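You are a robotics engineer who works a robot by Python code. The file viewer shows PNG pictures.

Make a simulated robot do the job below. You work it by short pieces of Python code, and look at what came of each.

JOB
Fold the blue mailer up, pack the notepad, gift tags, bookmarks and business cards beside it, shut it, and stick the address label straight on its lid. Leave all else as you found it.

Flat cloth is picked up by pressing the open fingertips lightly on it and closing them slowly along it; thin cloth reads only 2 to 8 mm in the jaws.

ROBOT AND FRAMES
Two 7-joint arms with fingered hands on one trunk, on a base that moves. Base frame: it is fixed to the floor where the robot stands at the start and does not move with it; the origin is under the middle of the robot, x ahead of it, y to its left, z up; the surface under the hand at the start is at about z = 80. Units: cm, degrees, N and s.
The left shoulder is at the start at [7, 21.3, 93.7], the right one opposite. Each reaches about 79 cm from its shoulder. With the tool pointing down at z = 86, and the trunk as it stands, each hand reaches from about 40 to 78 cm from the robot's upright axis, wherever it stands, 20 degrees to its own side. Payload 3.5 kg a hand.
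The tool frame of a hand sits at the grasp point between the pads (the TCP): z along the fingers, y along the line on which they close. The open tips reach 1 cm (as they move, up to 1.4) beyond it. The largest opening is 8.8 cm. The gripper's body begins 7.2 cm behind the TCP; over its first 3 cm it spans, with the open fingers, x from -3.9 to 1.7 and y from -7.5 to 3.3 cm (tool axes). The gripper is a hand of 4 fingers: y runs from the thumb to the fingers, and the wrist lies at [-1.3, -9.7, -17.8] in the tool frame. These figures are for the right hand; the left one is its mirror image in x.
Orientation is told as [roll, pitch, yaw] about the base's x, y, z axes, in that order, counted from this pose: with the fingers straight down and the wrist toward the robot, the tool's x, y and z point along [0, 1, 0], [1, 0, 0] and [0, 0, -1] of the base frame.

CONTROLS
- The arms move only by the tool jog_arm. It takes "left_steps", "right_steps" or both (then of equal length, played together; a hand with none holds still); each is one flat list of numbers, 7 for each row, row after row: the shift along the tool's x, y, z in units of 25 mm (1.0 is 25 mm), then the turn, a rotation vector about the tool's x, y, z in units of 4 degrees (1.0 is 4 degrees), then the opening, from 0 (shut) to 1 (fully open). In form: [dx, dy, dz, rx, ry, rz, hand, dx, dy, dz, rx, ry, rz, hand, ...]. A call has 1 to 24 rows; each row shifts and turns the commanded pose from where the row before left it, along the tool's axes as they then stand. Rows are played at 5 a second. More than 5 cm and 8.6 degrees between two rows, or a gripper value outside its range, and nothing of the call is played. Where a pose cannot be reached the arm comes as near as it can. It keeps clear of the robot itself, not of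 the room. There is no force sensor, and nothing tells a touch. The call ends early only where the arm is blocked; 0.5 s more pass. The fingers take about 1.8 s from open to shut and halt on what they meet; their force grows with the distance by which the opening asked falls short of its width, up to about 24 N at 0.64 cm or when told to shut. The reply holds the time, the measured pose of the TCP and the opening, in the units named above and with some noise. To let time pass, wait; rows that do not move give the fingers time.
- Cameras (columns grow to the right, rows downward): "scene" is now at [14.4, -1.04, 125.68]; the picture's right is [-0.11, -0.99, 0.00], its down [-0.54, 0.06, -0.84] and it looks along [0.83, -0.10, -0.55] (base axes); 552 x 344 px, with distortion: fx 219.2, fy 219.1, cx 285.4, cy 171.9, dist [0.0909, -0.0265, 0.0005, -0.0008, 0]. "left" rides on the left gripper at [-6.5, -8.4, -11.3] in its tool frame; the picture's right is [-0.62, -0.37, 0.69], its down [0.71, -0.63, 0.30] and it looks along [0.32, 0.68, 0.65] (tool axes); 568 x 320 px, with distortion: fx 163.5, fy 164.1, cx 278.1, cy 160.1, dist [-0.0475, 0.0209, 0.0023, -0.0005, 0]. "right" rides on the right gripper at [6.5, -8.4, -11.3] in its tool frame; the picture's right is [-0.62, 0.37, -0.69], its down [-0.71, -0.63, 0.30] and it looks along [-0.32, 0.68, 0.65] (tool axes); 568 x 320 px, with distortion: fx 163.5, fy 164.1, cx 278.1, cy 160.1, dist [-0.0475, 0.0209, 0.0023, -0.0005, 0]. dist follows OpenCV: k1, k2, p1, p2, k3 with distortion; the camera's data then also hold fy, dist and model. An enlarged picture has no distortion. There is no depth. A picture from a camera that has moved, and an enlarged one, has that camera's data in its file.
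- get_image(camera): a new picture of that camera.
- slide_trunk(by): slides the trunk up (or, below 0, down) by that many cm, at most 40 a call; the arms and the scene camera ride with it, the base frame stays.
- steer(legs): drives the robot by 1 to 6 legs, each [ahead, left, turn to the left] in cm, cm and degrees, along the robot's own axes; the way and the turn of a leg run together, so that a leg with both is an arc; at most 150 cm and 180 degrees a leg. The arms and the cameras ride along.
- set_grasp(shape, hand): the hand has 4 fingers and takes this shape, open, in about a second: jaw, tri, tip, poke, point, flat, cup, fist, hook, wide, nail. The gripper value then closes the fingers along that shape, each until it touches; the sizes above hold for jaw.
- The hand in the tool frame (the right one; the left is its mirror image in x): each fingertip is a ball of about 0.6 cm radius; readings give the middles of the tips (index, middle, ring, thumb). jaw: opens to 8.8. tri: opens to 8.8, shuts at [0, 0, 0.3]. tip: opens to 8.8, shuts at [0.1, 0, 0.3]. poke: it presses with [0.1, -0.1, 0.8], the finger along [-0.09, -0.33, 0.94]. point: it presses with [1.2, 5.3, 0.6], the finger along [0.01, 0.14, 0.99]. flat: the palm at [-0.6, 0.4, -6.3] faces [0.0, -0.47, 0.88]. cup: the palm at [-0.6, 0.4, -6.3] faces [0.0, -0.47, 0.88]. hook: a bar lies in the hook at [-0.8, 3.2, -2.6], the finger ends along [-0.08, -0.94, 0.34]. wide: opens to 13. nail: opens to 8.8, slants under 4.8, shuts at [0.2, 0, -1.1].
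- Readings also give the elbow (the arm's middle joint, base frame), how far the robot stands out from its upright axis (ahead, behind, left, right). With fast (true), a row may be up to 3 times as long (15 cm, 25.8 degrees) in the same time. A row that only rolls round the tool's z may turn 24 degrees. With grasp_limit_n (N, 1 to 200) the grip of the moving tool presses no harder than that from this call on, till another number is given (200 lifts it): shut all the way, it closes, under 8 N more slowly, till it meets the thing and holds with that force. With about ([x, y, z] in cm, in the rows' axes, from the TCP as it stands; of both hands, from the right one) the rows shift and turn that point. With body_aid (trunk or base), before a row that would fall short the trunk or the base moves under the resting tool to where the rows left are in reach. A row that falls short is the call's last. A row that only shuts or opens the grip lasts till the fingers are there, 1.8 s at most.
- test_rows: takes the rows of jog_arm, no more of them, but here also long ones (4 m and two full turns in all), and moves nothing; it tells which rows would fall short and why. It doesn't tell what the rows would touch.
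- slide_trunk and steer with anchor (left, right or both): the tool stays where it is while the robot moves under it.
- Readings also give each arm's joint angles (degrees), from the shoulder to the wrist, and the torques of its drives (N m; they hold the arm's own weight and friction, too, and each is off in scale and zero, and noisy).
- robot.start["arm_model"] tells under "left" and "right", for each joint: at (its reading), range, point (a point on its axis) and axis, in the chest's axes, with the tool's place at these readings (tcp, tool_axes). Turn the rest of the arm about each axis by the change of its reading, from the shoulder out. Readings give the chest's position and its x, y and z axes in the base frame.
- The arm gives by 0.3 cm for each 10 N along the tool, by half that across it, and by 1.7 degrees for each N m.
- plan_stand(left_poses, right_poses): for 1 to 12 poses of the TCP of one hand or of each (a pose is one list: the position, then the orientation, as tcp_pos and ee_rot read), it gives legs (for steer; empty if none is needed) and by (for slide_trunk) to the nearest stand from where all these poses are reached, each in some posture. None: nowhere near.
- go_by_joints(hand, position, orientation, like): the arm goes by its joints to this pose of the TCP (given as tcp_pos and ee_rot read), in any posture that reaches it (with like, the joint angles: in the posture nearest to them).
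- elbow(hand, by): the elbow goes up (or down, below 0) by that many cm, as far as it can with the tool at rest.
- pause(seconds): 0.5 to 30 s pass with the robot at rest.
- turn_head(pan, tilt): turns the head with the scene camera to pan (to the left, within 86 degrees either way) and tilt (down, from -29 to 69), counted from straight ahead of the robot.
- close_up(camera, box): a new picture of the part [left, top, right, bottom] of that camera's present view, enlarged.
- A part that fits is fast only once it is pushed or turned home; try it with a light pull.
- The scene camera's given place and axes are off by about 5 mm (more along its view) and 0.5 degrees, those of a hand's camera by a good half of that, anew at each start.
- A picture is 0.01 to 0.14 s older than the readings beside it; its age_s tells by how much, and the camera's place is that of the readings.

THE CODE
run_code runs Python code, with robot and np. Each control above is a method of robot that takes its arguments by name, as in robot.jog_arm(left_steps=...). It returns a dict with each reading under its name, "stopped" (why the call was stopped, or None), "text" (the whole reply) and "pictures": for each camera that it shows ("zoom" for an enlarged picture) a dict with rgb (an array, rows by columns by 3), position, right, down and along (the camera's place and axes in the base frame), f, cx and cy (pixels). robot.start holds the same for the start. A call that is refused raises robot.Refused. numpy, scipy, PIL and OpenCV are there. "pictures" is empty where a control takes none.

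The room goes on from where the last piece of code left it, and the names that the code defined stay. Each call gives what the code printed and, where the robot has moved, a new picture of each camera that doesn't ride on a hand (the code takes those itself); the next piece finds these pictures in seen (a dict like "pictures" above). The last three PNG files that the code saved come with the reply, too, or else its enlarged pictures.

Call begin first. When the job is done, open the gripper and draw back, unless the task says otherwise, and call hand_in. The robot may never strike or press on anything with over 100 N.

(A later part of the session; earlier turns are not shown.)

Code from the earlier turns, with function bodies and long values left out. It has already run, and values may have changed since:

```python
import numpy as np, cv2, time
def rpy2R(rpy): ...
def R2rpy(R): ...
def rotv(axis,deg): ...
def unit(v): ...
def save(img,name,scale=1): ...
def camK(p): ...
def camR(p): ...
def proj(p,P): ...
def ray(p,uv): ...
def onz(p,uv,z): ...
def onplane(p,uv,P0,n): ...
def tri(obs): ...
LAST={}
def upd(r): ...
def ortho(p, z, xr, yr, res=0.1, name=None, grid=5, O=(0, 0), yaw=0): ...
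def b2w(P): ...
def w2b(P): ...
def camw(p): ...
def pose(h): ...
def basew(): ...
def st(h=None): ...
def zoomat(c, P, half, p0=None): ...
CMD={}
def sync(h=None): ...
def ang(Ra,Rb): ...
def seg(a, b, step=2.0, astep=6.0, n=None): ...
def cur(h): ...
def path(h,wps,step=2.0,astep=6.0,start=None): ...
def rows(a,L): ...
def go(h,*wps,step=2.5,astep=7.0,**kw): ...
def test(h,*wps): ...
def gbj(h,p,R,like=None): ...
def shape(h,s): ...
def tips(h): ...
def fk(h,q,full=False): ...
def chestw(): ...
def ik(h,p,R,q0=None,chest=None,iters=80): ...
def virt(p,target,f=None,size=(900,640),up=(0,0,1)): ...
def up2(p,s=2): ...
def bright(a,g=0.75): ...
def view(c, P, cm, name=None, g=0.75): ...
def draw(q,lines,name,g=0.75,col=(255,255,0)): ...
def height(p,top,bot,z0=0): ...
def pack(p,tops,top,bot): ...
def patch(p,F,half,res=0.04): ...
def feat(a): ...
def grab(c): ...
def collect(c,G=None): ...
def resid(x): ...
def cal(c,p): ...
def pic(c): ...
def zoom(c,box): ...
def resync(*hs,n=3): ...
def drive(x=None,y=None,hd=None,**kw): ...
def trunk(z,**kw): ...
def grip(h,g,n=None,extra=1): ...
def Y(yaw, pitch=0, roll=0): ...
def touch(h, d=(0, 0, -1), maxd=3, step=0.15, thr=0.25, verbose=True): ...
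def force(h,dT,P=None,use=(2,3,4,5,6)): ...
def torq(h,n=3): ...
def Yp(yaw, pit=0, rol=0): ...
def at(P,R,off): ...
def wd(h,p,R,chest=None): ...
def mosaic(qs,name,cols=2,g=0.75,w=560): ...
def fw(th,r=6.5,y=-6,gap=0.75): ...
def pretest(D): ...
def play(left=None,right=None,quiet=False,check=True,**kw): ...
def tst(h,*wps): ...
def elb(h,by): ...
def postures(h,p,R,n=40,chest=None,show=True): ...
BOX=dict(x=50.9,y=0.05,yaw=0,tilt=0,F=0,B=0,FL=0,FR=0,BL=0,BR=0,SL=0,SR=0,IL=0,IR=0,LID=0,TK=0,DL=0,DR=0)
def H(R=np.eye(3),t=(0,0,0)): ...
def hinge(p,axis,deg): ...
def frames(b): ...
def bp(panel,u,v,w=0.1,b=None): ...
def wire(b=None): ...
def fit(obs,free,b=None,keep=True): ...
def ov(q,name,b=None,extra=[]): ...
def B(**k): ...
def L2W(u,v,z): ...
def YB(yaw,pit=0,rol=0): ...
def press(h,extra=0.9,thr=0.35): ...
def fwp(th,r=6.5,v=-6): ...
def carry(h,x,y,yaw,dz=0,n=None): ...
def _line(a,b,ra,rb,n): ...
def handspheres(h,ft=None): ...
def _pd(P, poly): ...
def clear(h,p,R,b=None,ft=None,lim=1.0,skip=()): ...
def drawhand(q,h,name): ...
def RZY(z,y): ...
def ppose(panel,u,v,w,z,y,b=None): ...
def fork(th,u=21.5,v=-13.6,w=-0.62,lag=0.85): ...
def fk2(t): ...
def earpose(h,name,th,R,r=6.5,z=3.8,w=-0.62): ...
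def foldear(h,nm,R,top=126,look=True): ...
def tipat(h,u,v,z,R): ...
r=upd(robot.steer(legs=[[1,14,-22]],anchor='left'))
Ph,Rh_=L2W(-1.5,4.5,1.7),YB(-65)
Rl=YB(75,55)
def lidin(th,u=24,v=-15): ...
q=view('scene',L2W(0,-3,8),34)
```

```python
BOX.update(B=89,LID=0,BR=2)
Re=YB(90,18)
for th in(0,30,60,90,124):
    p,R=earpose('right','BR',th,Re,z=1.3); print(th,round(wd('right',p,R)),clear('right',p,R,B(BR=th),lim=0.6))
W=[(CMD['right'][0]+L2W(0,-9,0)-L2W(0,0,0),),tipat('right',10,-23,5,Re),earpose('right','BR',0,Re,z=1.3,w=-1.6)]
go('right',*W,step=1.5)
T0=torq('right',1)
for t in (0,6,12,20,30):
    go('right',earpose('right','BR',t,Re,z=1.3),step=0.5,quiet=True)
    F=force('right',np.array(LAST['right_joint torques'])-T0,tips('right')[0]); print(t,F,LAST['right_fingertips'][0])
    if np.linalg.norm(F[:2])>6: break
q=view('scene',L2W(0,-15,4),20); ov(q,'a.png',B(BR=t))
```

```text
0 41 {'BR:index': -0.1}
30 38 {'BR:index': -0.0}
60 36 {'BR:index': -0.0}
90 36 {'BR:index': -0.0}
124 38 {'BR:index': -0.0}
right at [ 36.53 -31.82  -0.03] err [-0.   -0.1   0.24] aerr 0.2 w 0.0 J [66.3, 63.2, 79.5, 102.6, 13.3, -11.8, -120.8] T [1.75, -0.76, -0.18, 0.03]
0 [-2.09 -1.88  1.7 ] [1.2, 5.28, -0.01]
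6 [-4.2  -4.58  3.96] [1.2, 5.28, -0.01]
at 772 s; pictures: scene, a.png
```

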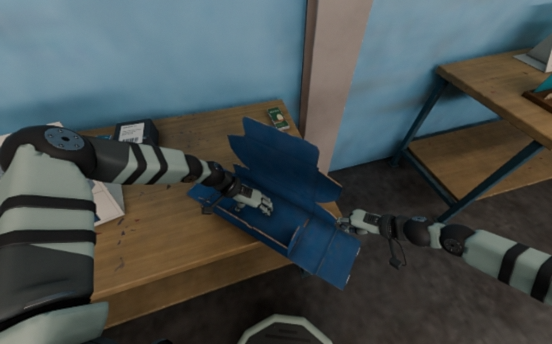

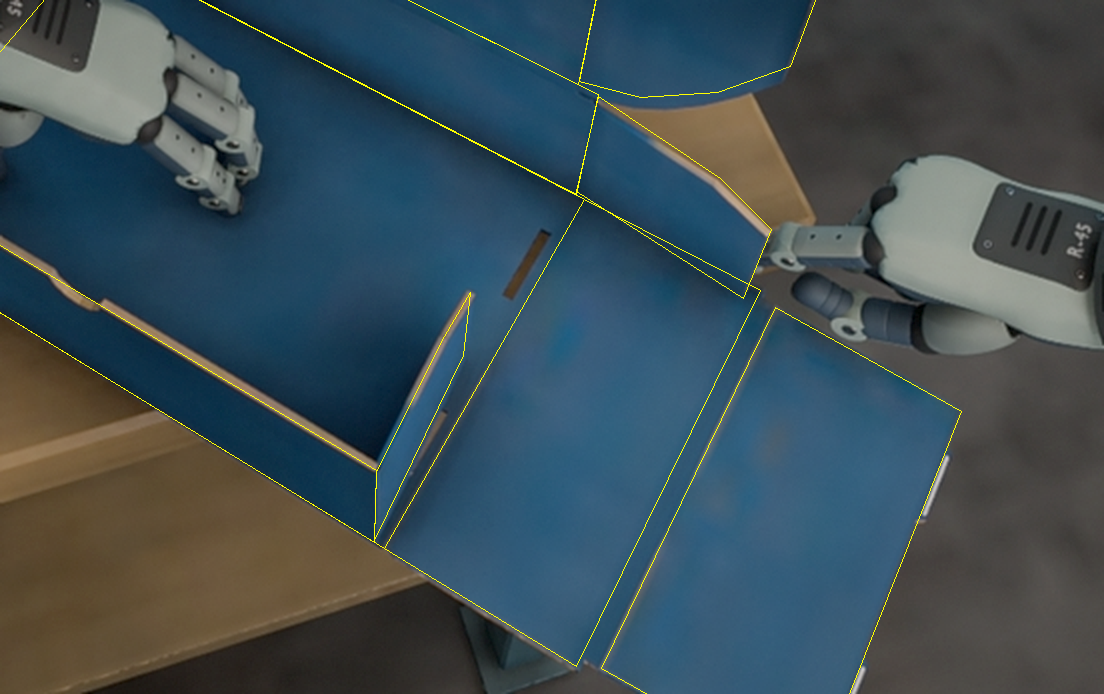

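```python
def guarded(h,W,T0=None,lim=0.9,step=0.5,show=True):
    T0=np.array(LAST[h+'_joint torques']) if T0 is None else T0
    for i,w in enumerate(W):
        go(h,w,step=step,quiet=True); d=(np.array(LAST[h+'_joint torques'])-T0)[4:]; e=pose(h)[0]-CMD[h][0]
        if show: print(i,d,'err',e)
        if np.linalg.norm(d)>lim: print('GUARD'); return False
    return True
ok=guarded('right',[earpose('right','BR',t,Re,z=1.3) for t in (10,15,22,30,45)],T0)
q=view('scene',L2W(0,-15,4),20); ov(q,'a.png',B(BR=45))
```

```text
0 [ 0.07 -0.05  0.05] err [-0.11 -0.06  0.21]
1 [ 0.03 -0.16  0.01] err [-0.08 -0.22  0.21]
2 [ 0.   -0.16  0.  ] err [-0.11 -0.19  0.2 ]
3 [ 0.17 -0.25  0.06] err [-0.13 -0.12  0.31]
4 [ 0.06 -0.2  -0.06] err [-0.2  -0.16  0.29]
at 783 s; pictures: scene, a.png
```

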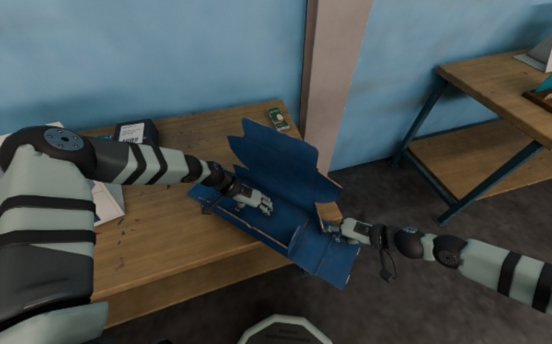

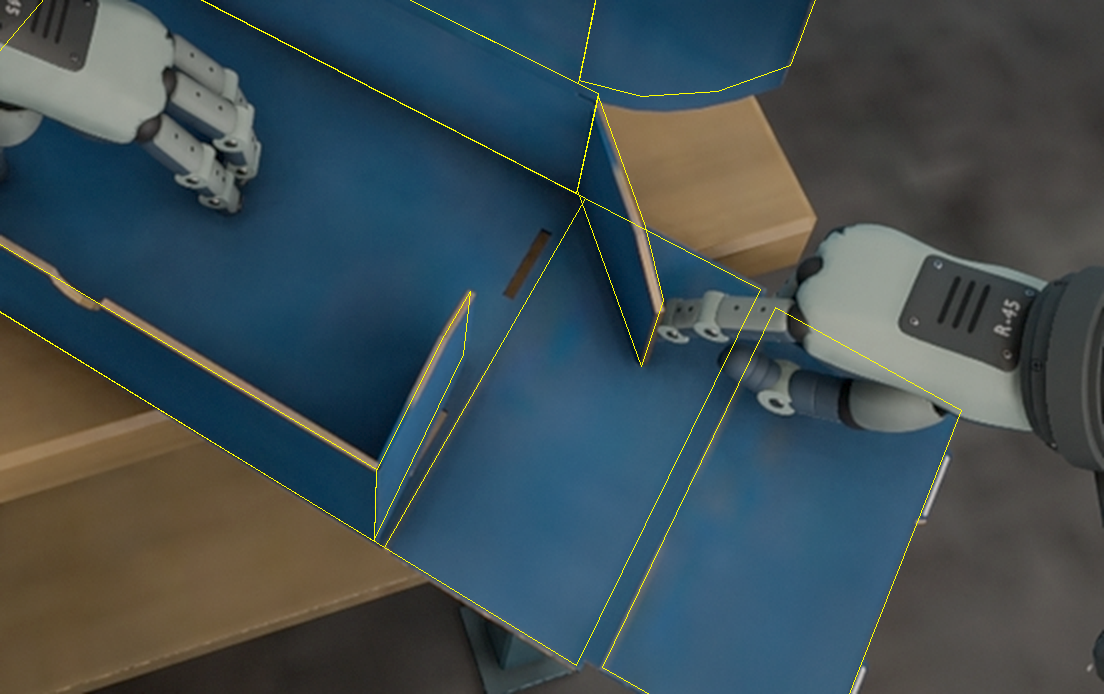

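```python
ok=guarded('right',[earpose('right','BR',t,Re,z=1.6) for t in (55,65,75,85,95,105,115,124)],T0)
q=view('scene',L2W(0,-15,4),20); ov(q,'a.png',B(BR=124))
go('right',*[earpose('right','BR',t,Re,z=1.6) for t in (118,108,98,88,78,70)],step=1)
q=view('scene',L2W(0,-15,4),20); ov(q,'b.png',B(BR=92)); st('right')
```

```text
0 [-0.09 -0.06  0.1 ] err [-0.18 -0.09  0.16]
1 [ 0.01 -0.13  0.03] err [-0.1   0.01  0.2 ]
2 [-0.16 -0.08  0.01] err [-0.15 -0.12  0.12]
3 [-0.14 -0.02  0.03] err [-0.15 -0.    0.23]
4 [-0.14  0.    0.05] err [-0.11  0.14  0.12]
5 [-0.06 -0.01  0.08] err [-0.09 -0.06  0.07]
6 [-0.16  0.12  0.01] err [-0.26 -0.1   0.13]
7 [-0.14  0.18  0.02] err [-0.21 -0.07  0.08]
right at [ 33.8  -23.84   0.33] err [-0.22 -0.15  0.25] aerr 0.2 w 0.0 J [63.8, 61.9, 77.6, 117.2, 9.5, 4.5, -119.9] T [2.16, -0.65, -0.3, 0.15]
right [ 33.8  -23.84   0.33] [ -0.2 -18.   42.8] point w 0.0 J [63.8, 61.9, 77.6, 117.2, 9.5, 4.5, -119.9] elb [  3. -50.  28.]
t 803.7 base [  0.68   0.28 -21.6 ] chest [ 0.4  0.5 36.4] stopped None
at 805 s; pictures: scene, a.png, b.png
```

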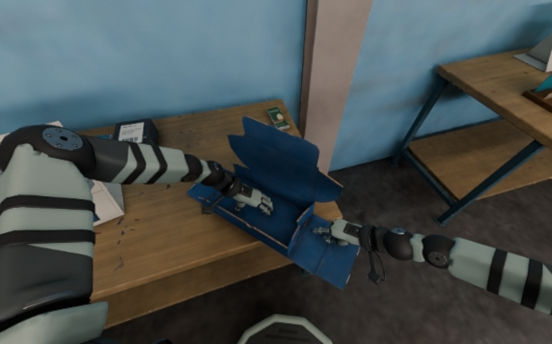

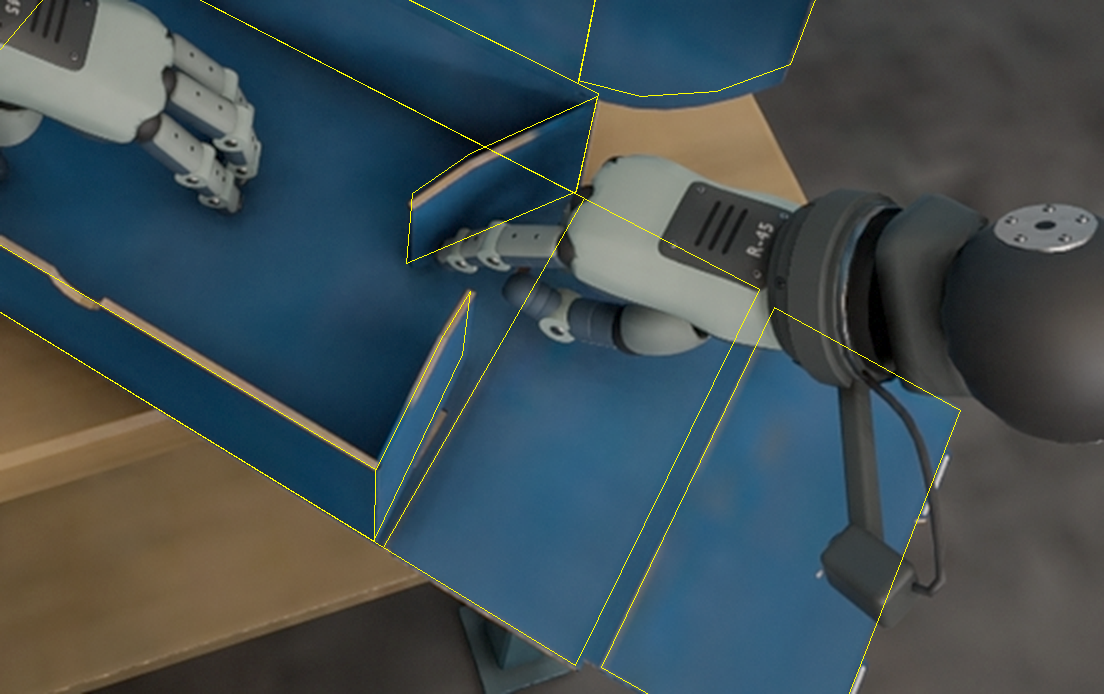

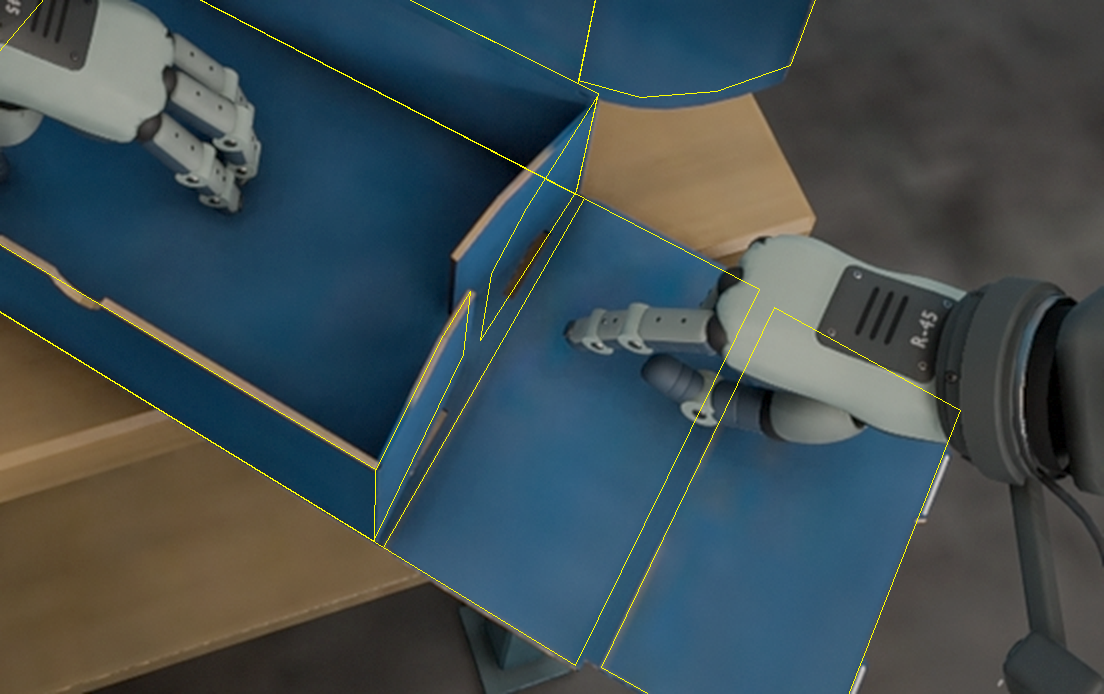

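```python
BOX.update(BR=101)
Rv=YB(80,-15)
def earin(h,nm,th,R,z=5.4): return earpose(h,nm,th,R,r=6.3,z=z,w=0.82)
for nm,t in(('BR',110),('BR',82),('FR',102),('FR',84)): print(nm,t,clear('right',*earin('right',nm,t,Rv),B(**{nm:t}),lim=0.8),wd('right',*earin('right',nm,t,Rv)))
p0=earin('right','BR',112,Rv)[0]
go('right',(CMD['right'][0]+[0,0,9],),(p0+[0,0,5],Rv),(p0,),step=1.5)
go('right',*[earin('right','BR',t,Rv) for t in(104,96,88,82,92,104)],step=0.6)
go('right',*[earin('right','FR',t,Rv) for t in(104,96,90,85,95,104)],step=0.6)
go('right',(CMD['right'][0]+[0,0,5],),(L2W(-1,-26,14),YB(90,20)))
q=view('scene',L2W(0,-12,4),14); ov(q,'a.png',B(BR=91,FR=91))
q=view('left',L2W(0,-12,4),12); ov(q,'b.png',B(BR=91,FR=91))
```

```text
BR 110 {'BR:index': -0.0} 36.90337904201988
BR 82 {'BR:index': 0.0} 34.44394810953698
FR 102 {'FR:index': -0.0} 33.19684905295752
FR 84 {'FR:index': -0.0} 31.993402153631493
right at [ 37.63 -19.51   7.13] err [-0.28 -0.03  0.16] aerr 0.2 w 0.0 J [92.2, 29.0, 79.7, 111.3, 61.0, 11.5, -64.7] T [-0.1, -0.38, 0.08, 0.06]
right at [ 36.84 -19.92   7.12] err [-0.23 -0.16  0.14] aerr 0.2 w 0.0 J [92.8, 30.4, 78.8, 113.3, 60.4, 11.7, -64.2] T [-0.58, -0.41, 0.02, -0.01]
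right at [ 33.56 -16.45   7.17] err [-0.36 -0.13  0.24] aerr 0.2 w 0.0 J [94.1, 27.0, 78.7, 121.8, 62.8, 15.6, -52.8] T [-0.45, -0.31, 0.07, 0.11]
Traceback (most recent call last):
  File "code76", line 10, in <module>
    go('right',(CMD['right'][0]+[0,0,5],),(L2W(-1,-26,14),YB(90,20)))
    ~~^^^^^^^^^^^^^^^^^^^^^^^^^^^^^^^^^^^^^^^^^^^^^^^^^^^^^^^^^^^^^^^
RuntimeError: NOT MOVED: right hand would fall short: row 7 (row 7: joint 4 at its end (1 is at the shoulder); short by 1.0 cm and 3.0 degrees; the last pose is in reach with the trunk moved by 5.0 cm; with body_aid the robot looks for a place from which the rows are in reach) (of 8)
at 820 s; pictures: scene
```

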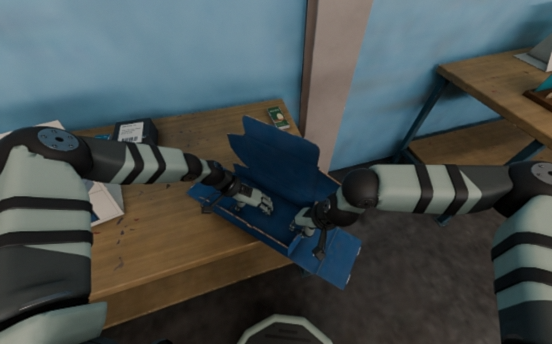

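```python
go('right',(CMD['right'][0]+[0,0,4],),(L2W(1,-22,9),YB(90,10)),(L2W(3,-36,6),YB(90,30)))
q=view('scene',L2W(0,-12,4),14); ov(q,'a.png',B(BR=91,FR=91))
q=view('left',L2W(0,-12,4),12); ov(q,'b.png',B(BR=91,FR=91))
q=view('right',L2W(0,-12,4),12); ov(q,'c.png',B(BR=91,FR=91))
```

```text
right at [ 21.61 -34.26   6.25] err [-0.39 -0.19  0.25] aerr 0.4 w 0.0 J [72.1, 96.9, 65.6, 122.6, 4.4, -29.3, -131.1] T [2.08, -0.67, -0.27, 0.12]
at 831 s; pictures: scene, a.png, b.png, c.png
```

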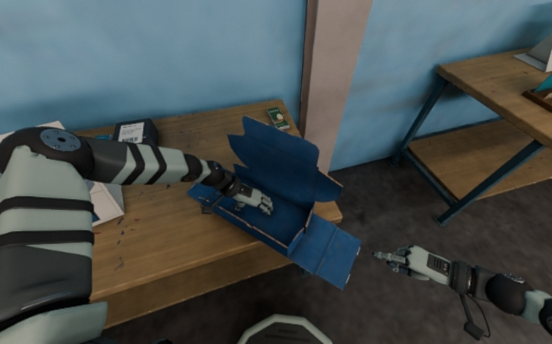

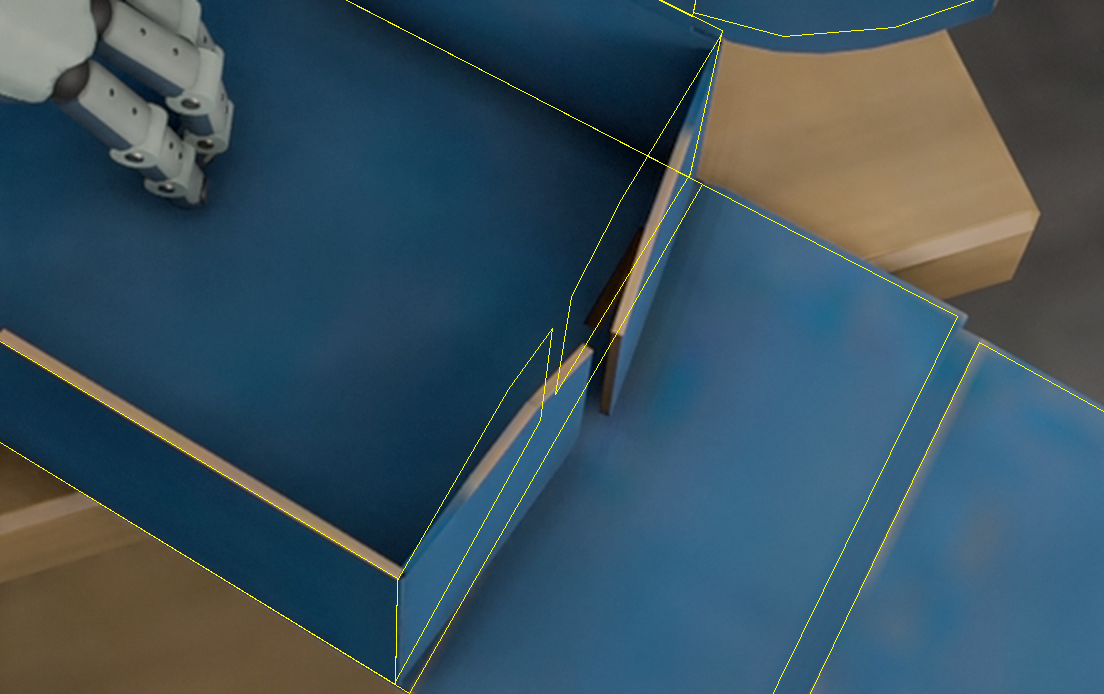

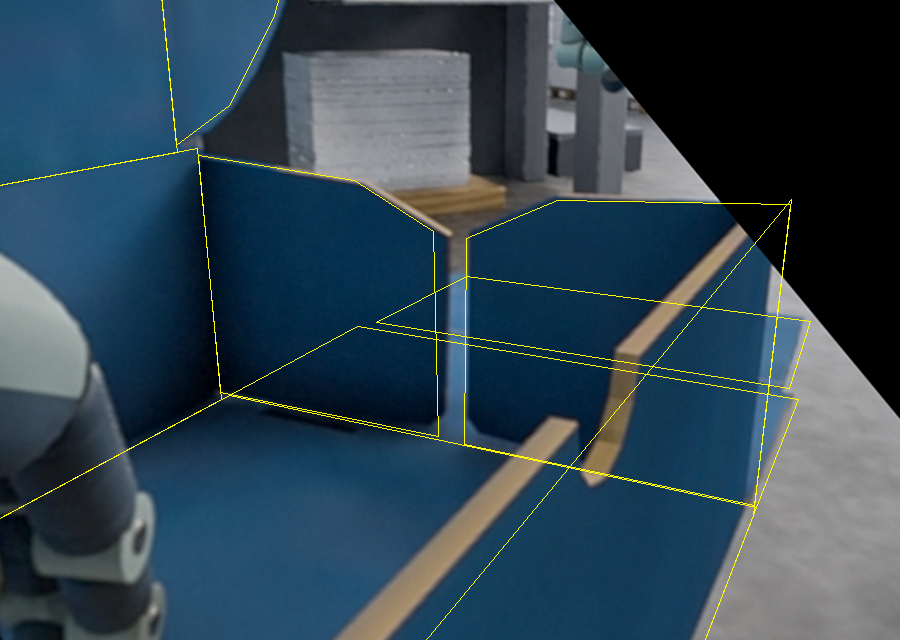

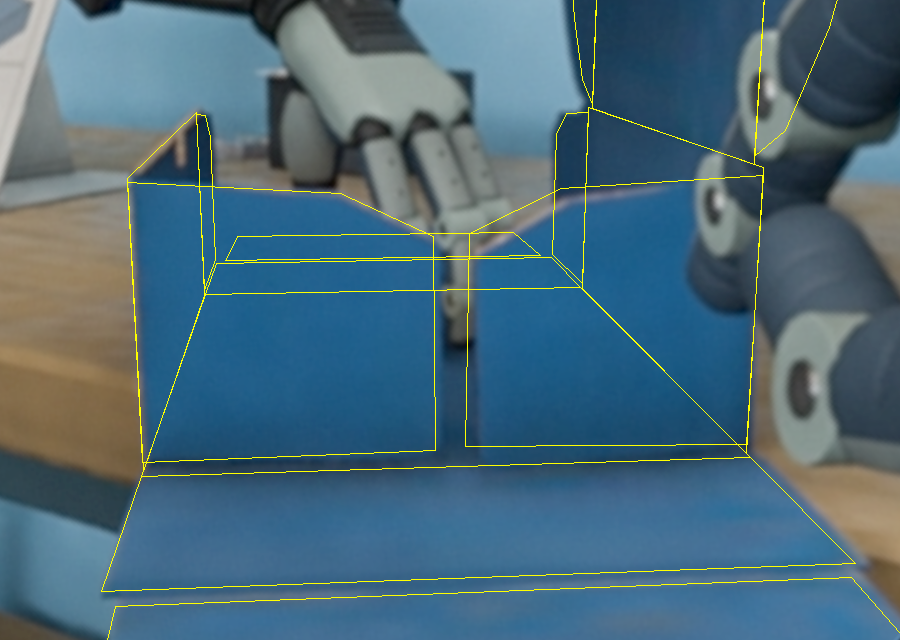

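```python
BOX.update(BR=80,FR=83,B=90)
Re=YB(90,18)
go('right',tipat('right',2,-17,3,Re),step=2)
go('right',*[earpose('right','BR',t,Re,z=2) for t in(74,82,88,91,80,70)],step=0.6)
go('right',*[earpose('right','FR',t,Re,z=2) for t in(74,82,88,91,80,70)],step=0.6)
go('right',tipat('right',0,-34,5,Re),step=2)
q=view('scene',L2W(0,-12,4),14); ov(q,'a.png',B(BR=91,FR=91))
shape('right','jaw'); upd(robot.pause(seconds=1)); print(LAST['right_fingertips'])
```

```text
right at [ 32.2  -24.78   1.61] err [-0.24 -0.01  0.23] aerr 0.2 w 0.0 J [69.5, 66.1, 72.2, 121.0, 8.9, 3.1, -118.8] T [2.17, -0.79, -0.28, 0.03]
right at [ 33.72 -23.74   0.71] err [-0.33 -0.    0.23] aerr 0.2 w 0.0 J [69.6, 61.7, 71.1, 118.0, 7.4, 4.1, -118.0] T [2.0, -0.67, -0.29, 0.15]
right at [ 30.67 -20.38   0.71] err [-0.21 -0.1   0.18] aerr 0.2 w 0.0 J [66.2, 62.4, 70.1, 125.9, 4.5, 12.3, -120.7] T [3.2, -0.76, -0.31, 0.01]
right at [ 18.25 -34.91   3.7 ] err [-0.32 -0.09  0.32] aerr 0.2 w 0.0 J [72.2, 99.6, 67.5, 126.0, 16.1, -20.7, -134.7] T [2.19, -0.49, -0.27, 0.14]
[[0.5, 4.87, 0.24], [-0.92, 5.0, 0.27], [-2.28, 4.98, 0.05], [0.06, -4.98, 0.14]]
at 852 s; pictures: scene, a.png
```

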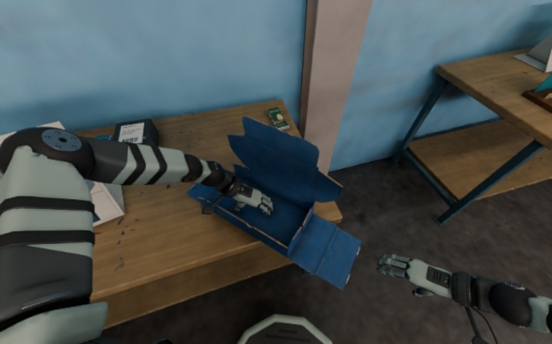

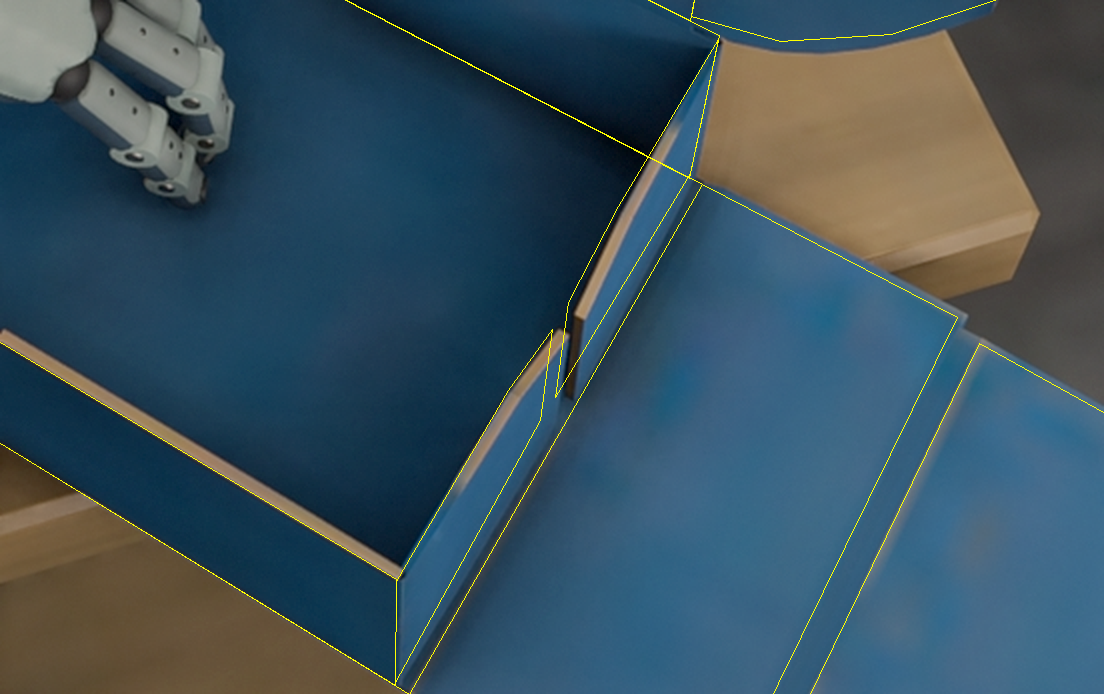

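```python
BOX.update(BR=89,FR=89)
q=view('right',L2W(3,-13,10),16); ov(q,'a.png',extra=[[L2W(7.8,-12.6,8),L2W(7.55,-12.6,16.3)]])
q=view('scene',L2W(0,-3,12),30); ov(q,'b.png')
def sidetip(s,S,I,r=5.8,u=0.4,w=-0.62):
    n='L' if s>0 else 'R'
    return bp('I'+n,u,s*(21.2+r),w,B(**{'S'+n:S,'I'+n:I}))
def sidepose(h,S,I,pit,r=5.8,w=-0.62,u=0.4,mf=(0.92,5.0,0.27)):
    s=1 if h=='left' else -1; R=YB(-90*s,pit)
    return at(sidetip(s,S,I,r,u,w),R,[mf[0]*s,mf[1],mf[2]]),R
PL=[(0,0,65),(10,20,60),(30,24,52),(50,24,44),(70,24,35),(90,24,25),(90,50,15),(90,70,8),(90,90,3),(90,110,0),(90,125,0)]
for S,I,pit in PL:
    p,R=sidepose('right',S,I,pit); print(S,I,round(wd('right',p,R)),clear('right',p,R,B(SR=S,IR=I),lim=0.9))
print(tst('right',sidepose('right',0,0,65,r=11,w=-2),*[sidepose('right',*a) for a in PL]))
```

```text
0 0 49 {'IR:middle': -0.2, 'IR:ring': -0.2, 'IR:index': -0.3}
10 20 43 {'IR:middle': -0.0, 'IR:ring': 0.0, 'IR:index': 0.1}
30 24 36 {'IR:middle': -0.0, 'IR:ring': 0.1, 'IR:index': 0.1}
50 24 31 {'IR:middle': 0.0, 'IR:ring': 0.1, 'IR:index': 0.1}
70 24 28 {'IR:middle': -0.0, 'IR:ring': 0.2, 'IR:index': 0.1}
90 24 29 {'IR:middle': 0.0, 'IR:ring': 0.2, 'IR:index': 0.1}
90 50 30 {'IR:middle': 0.0, 'IR:ring': 0.2, 'IR:index': 0.1}
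90 70 32 {'IR:middle': 0.0, 'IR:ring': 0.2, 'IR:index': 0.1}
90 90 34 {'IR:middle': -0.0, 'IR:ring': 0.2, 'IR:index': 0.0}
90 110 35 {'IR:middle': -0.0, 'IR:ring': 0.2, 'IR:index': -0.0}
90 125 35 {'IR:middle': 0.0, 'IR:ring': 0.2, 'IR:index': -0.0}
(True, 'every row is in reach (of 24)')
at 858 s; pictures: scene, a.png, b.png
```

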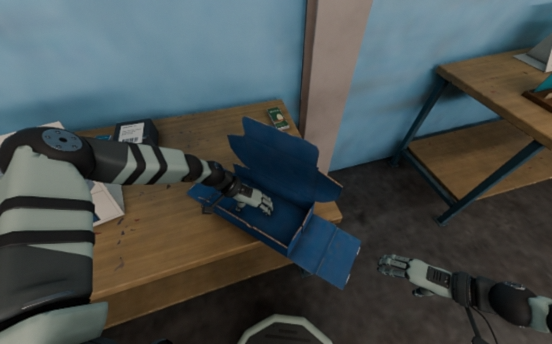

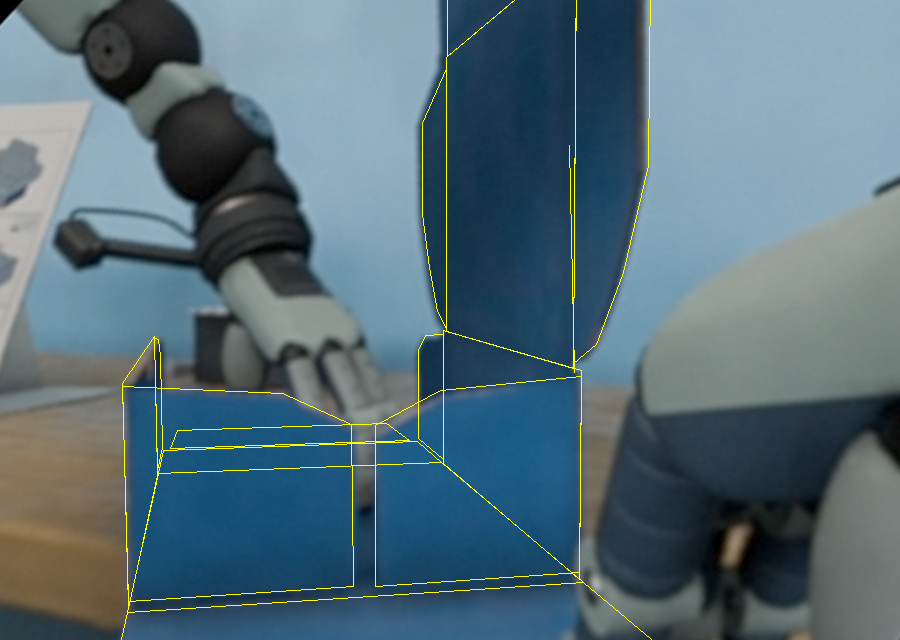

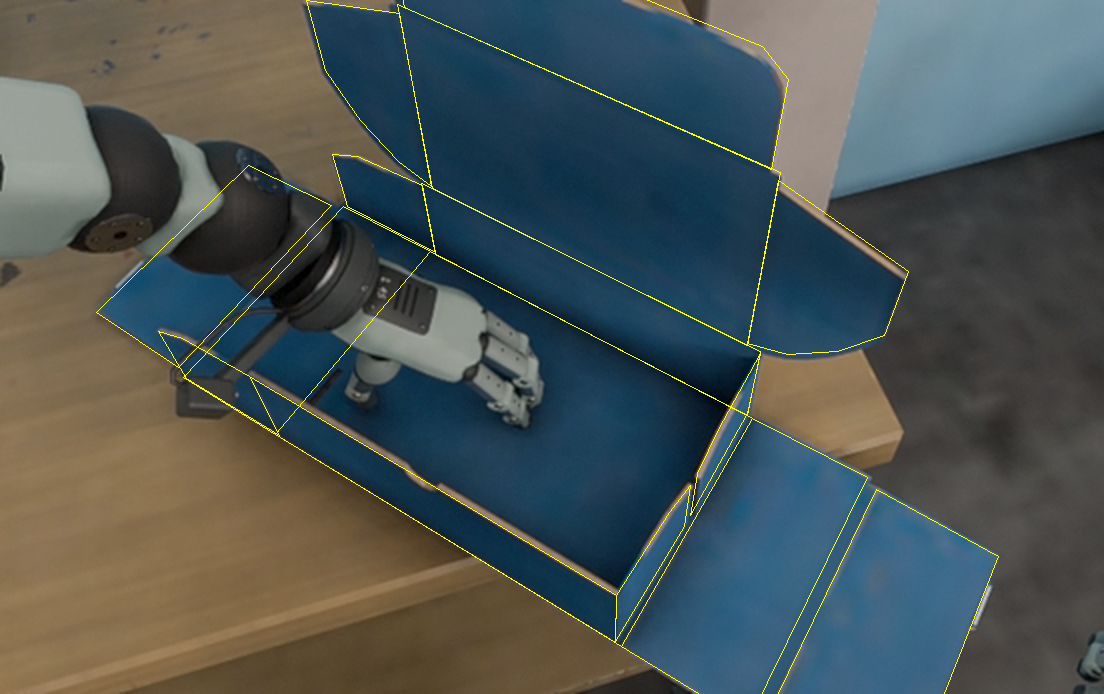

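```python
Rl=YB(75,55)
def lidin(th,u=25,v=-16): return at(bp('LID',u,v,0.82,B(B=th,LID=0)),Rl,LAST['right_fingertips'][2]),Rl
print(clear('right',*lidin(86),B(B=86,LID=0)))
go('right',(lidin(97,v=-24)[0],Rl),lidin(97),step=2)
go('right',lidin(91),lidin(86.5),lidin(95),(lidin(97,v=-25)[0],),step=0.7)
p,R=sidepose('right',0,0,65,r=11.5,w=-2)
go('right',(p+[0,0,7],R),(p,),sidepose('right',0,0,65,w=-1.6),step=2)
q=view('scene',L2W(0,-12,6),30); ov(q,'a.png',B(B=88))
q=view('right',L2W(0,-24,0),12,'b.png'); st('right')
```

```text
{'DR:ring': 0.0}
right at [ 34.51 -21.69  12.9 ] err [-0.23 -0.05  0.26] aerr 0.2 w 8.72 J [62.6, 65.5, 57.8, 130.1, -46.0, -0.6, -133.0] T [4.17, -0.78, -0.32, 0.02]
right at [ 27.85 -27.89  12.76] err [-0.26 -0.15  0.12] aerr 0.3 w 8.72 J [64.6, 83.7, 51.5, 131.5, -43.1, -17.7, -130.8] T [3.69, -0.66, -0.39, 0.16]
right at [ 24.06 -27.28  -5.84] err [-0.44 -0.3   0.18] aerr 0.1 w 8.72 J [14.2, 48.9, 89.8, 68.9, -65.6, -59.5, -107.9] T [1.93, -0.75, -0.12, 0.03]
right [ 24.06 -27.28  -5.84] [ -0.  -65.   42.6] jaw w 8.72 J [14.2, 48.9, 89.8, 68.9, -65.6, -59.5, -107.9] elb [ -3. -43.  15.]
t 873.2 base [  0.68   0.28 -21.6 ] chest [ 0.3  0.5 36.2] stopped None
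at 876 s; pictures: scene, a.png, b.png
```

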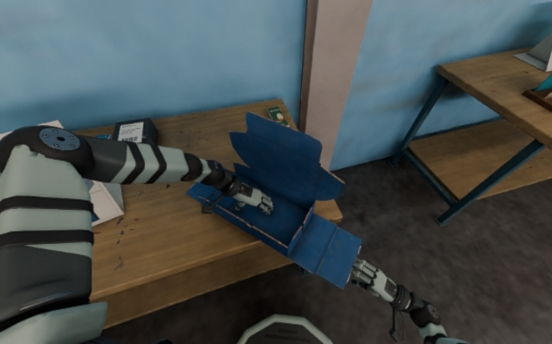

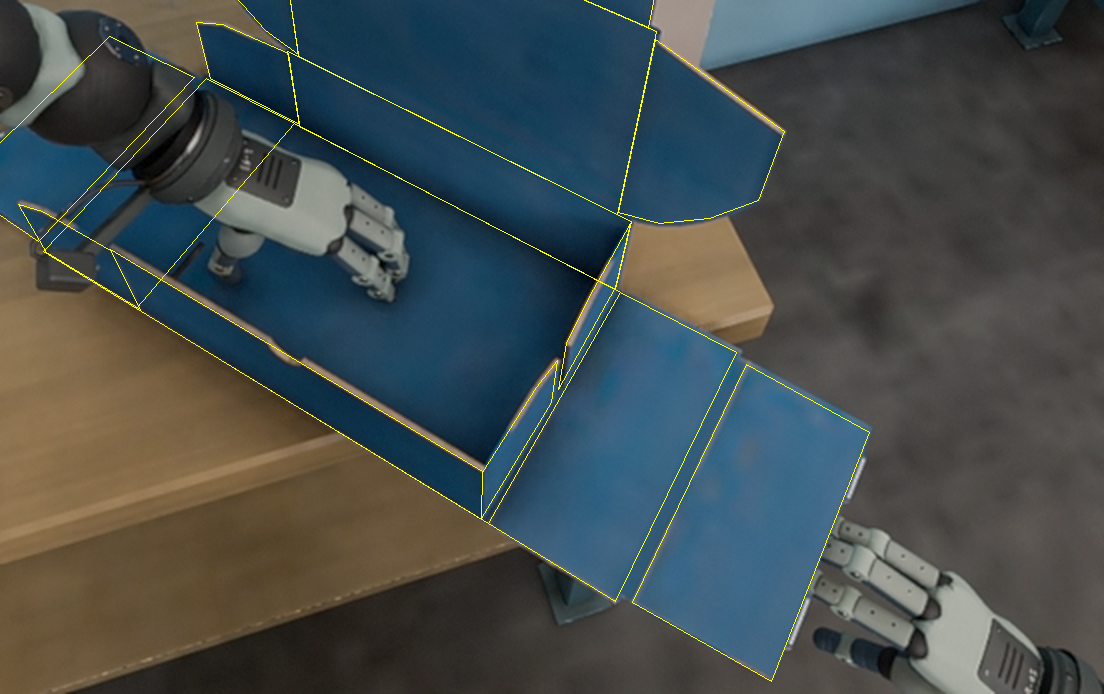

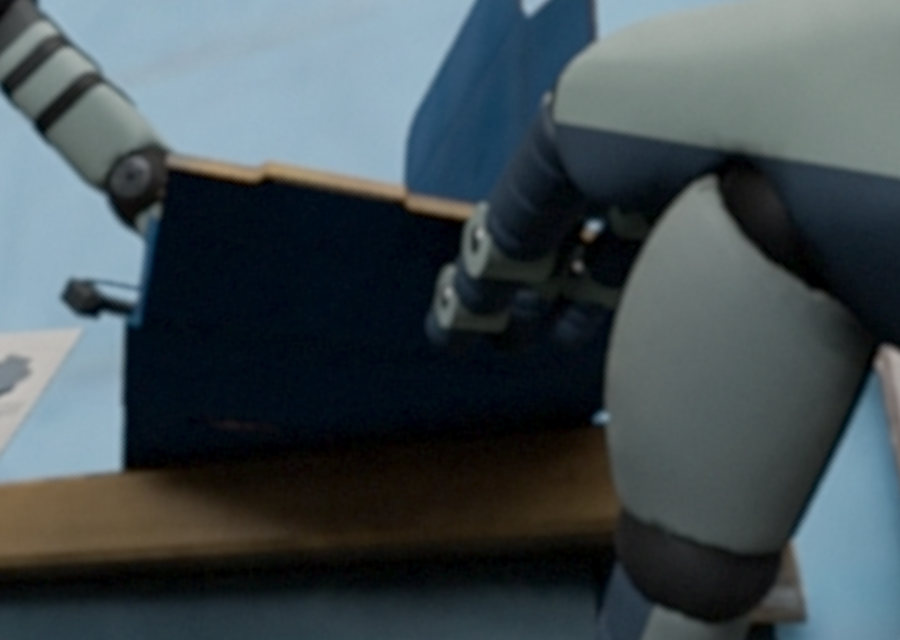

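```python
BOX.update(B=88)
def interp(PL,n=3):
    out=[]
    for a,b in zip(PL[:-1],PL[1:]):
        out+=[tuple(np.array(a)+(np.array(b)-np.array(a))*k/n) for k in range(1,n+1)]
    return out
go('right',sidepose('right',*PL[0]),*[sidepose('right',*a) for a in interp(PL[:3])],step=0.8,astep=3)
q=view('scene',L2W(0,-12,6),24); ov(q,'a.png',B(SR=30,IR=24))
go('right',*[sidepose('right',*a) for a in interp(PL[2:5])],step=0.8,astep=3)
q=view('scene',L2W(0,-12,6),24); ov(q,'b.png',B(SR=70,IR=24))
q=view('right',L2W(0,-14,8),14); ov(q,'c.png',B(SR=70,IR=24)); st('right')
```

```text
right at [ 25.92 -25.81   5.24] err [-0.14 -0.27  0.21] aerr 0.3 w 8.73 J [46.3, 76.4, 68.9, 116.4, -33.0, -32.7, -130.8] T [3.12, -0.82, -0.41, 0.13]
right at [ 31.39 -20.81  11.67] err [-0.03 -0.21  0.26] aerr 0.3 w 8.73 J [62.0, 75.0, 82.9, 134.9, -0.3, 1.1, -120.1] T [3.09, -0.85, -0.27, 0.08]
right [ 31.39 -20.81  11.67] [ -0.2 -34.9  42.6] jaw w 8.73 J [62.0, 75.0, 82.9, 134.9, -0.3, 1.1, -120.1] elb [ -3. -51.  31.]
t 889.7 base [  0.68   0.28 -21.6 ] chest [ 0.4  0.5 36.2] stopped None
at 893 s; pictures: scene, a.png, b.png, c.png
```

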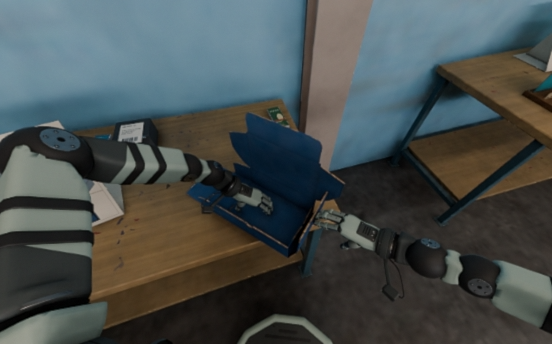

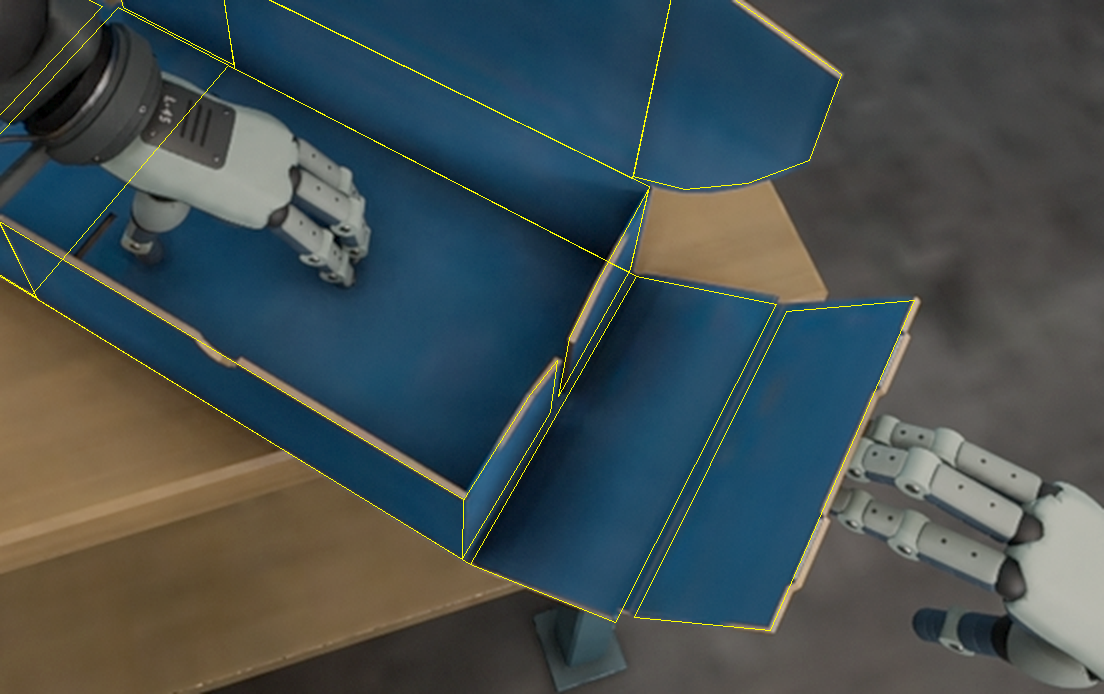

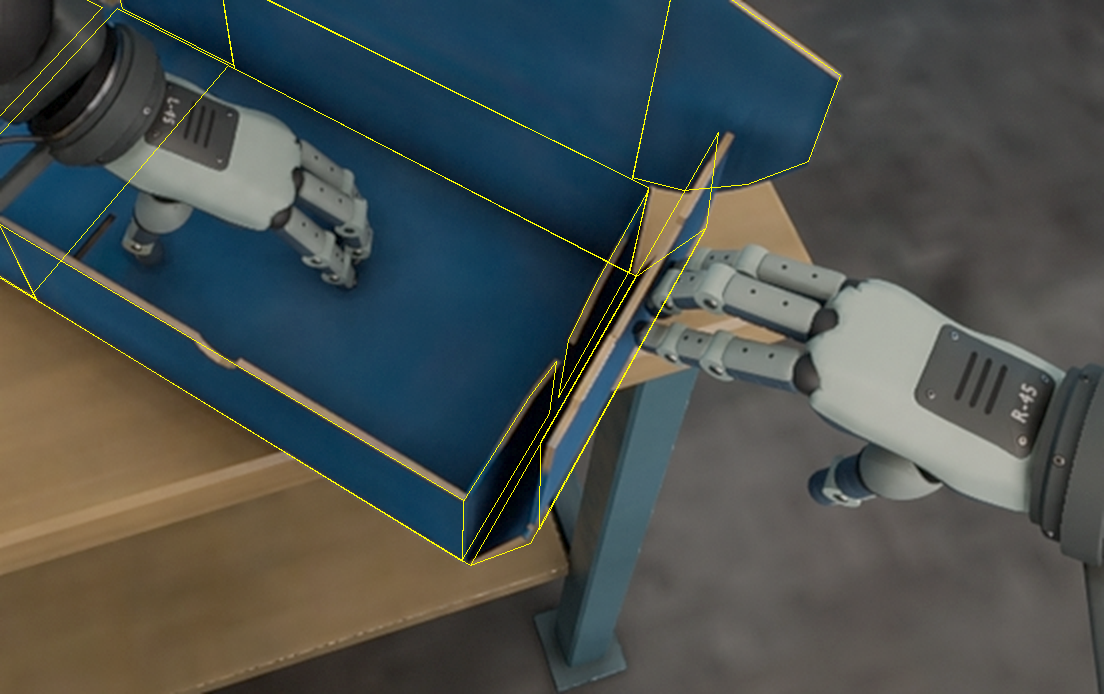

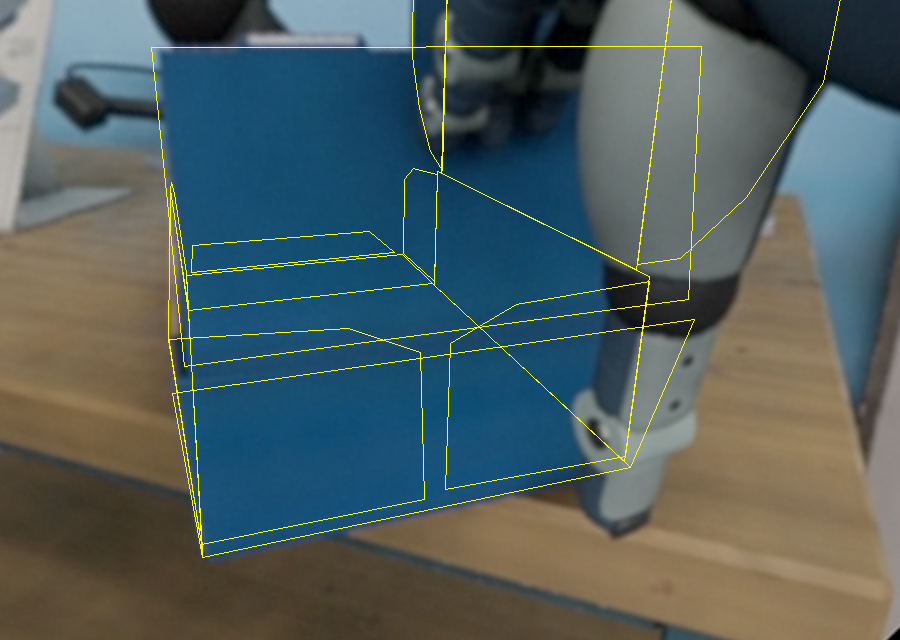

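```python
T0=np.array(LAST['right_joint torques'])
ok=guarded('right',[sidepose('right',*a) for a in interp(PL[4:7],2)],T0,lim=1.3)
q=view('scene',L2W(0,-10,6),20); ov(q,'a.png',B(SR=90,IR=50))
if ok: ok=guarded('right',[sidepose('right',*a) for a in interp(PL[6:9],2)],T0,lim=1.3)
q=view('scene',L2W(0,-10,6),20); ov(q,'b.png',B(SR=90,IR=90))
q=view('right',L2W(-3,-11,7),12); ov(q,'c.png',B(SR=90,IR=90)); st('right')
```

```text
0 [-0.03  0.11  0.08] err [-0.18 -0.12  0.06]
1 [-0.05  0.17 -0.06] err [-0.15 -0.32  0.16]
2 [-0.02  0.11  0.05] err [-0.17 -0.06  0.22]
3 [0.17 0.36 0.06] err [-0.29 -0.03  0.08]
0 [0.32 0.32 0.05] err [-0.1  -0.21  0.18]
1 [ 0.28  0.43 -0.07] err [-0.24 -0.07  0.22]
2 [ 0.21  0.22 -0.07] err [-0.22 -0.12  0.21]
3 [0.43 0.3  0.01] err [-0.14 -0.16  0.09]
right [ 37.68 -14.86   9.28] [-0.3 -3.1 42.6] jaw w 8.68 J [86.9, 37.2, 84.2, 122.1, 45.7, 17.9, -78.2] elb [ 17. -46.  34.]
t 910.2 base [  0.68   0.28 -21.6 ] chest [ 0.5  0.4 36.2] stopped None
at 912 s; pictures: scene, a.png, b.png, c.png
```

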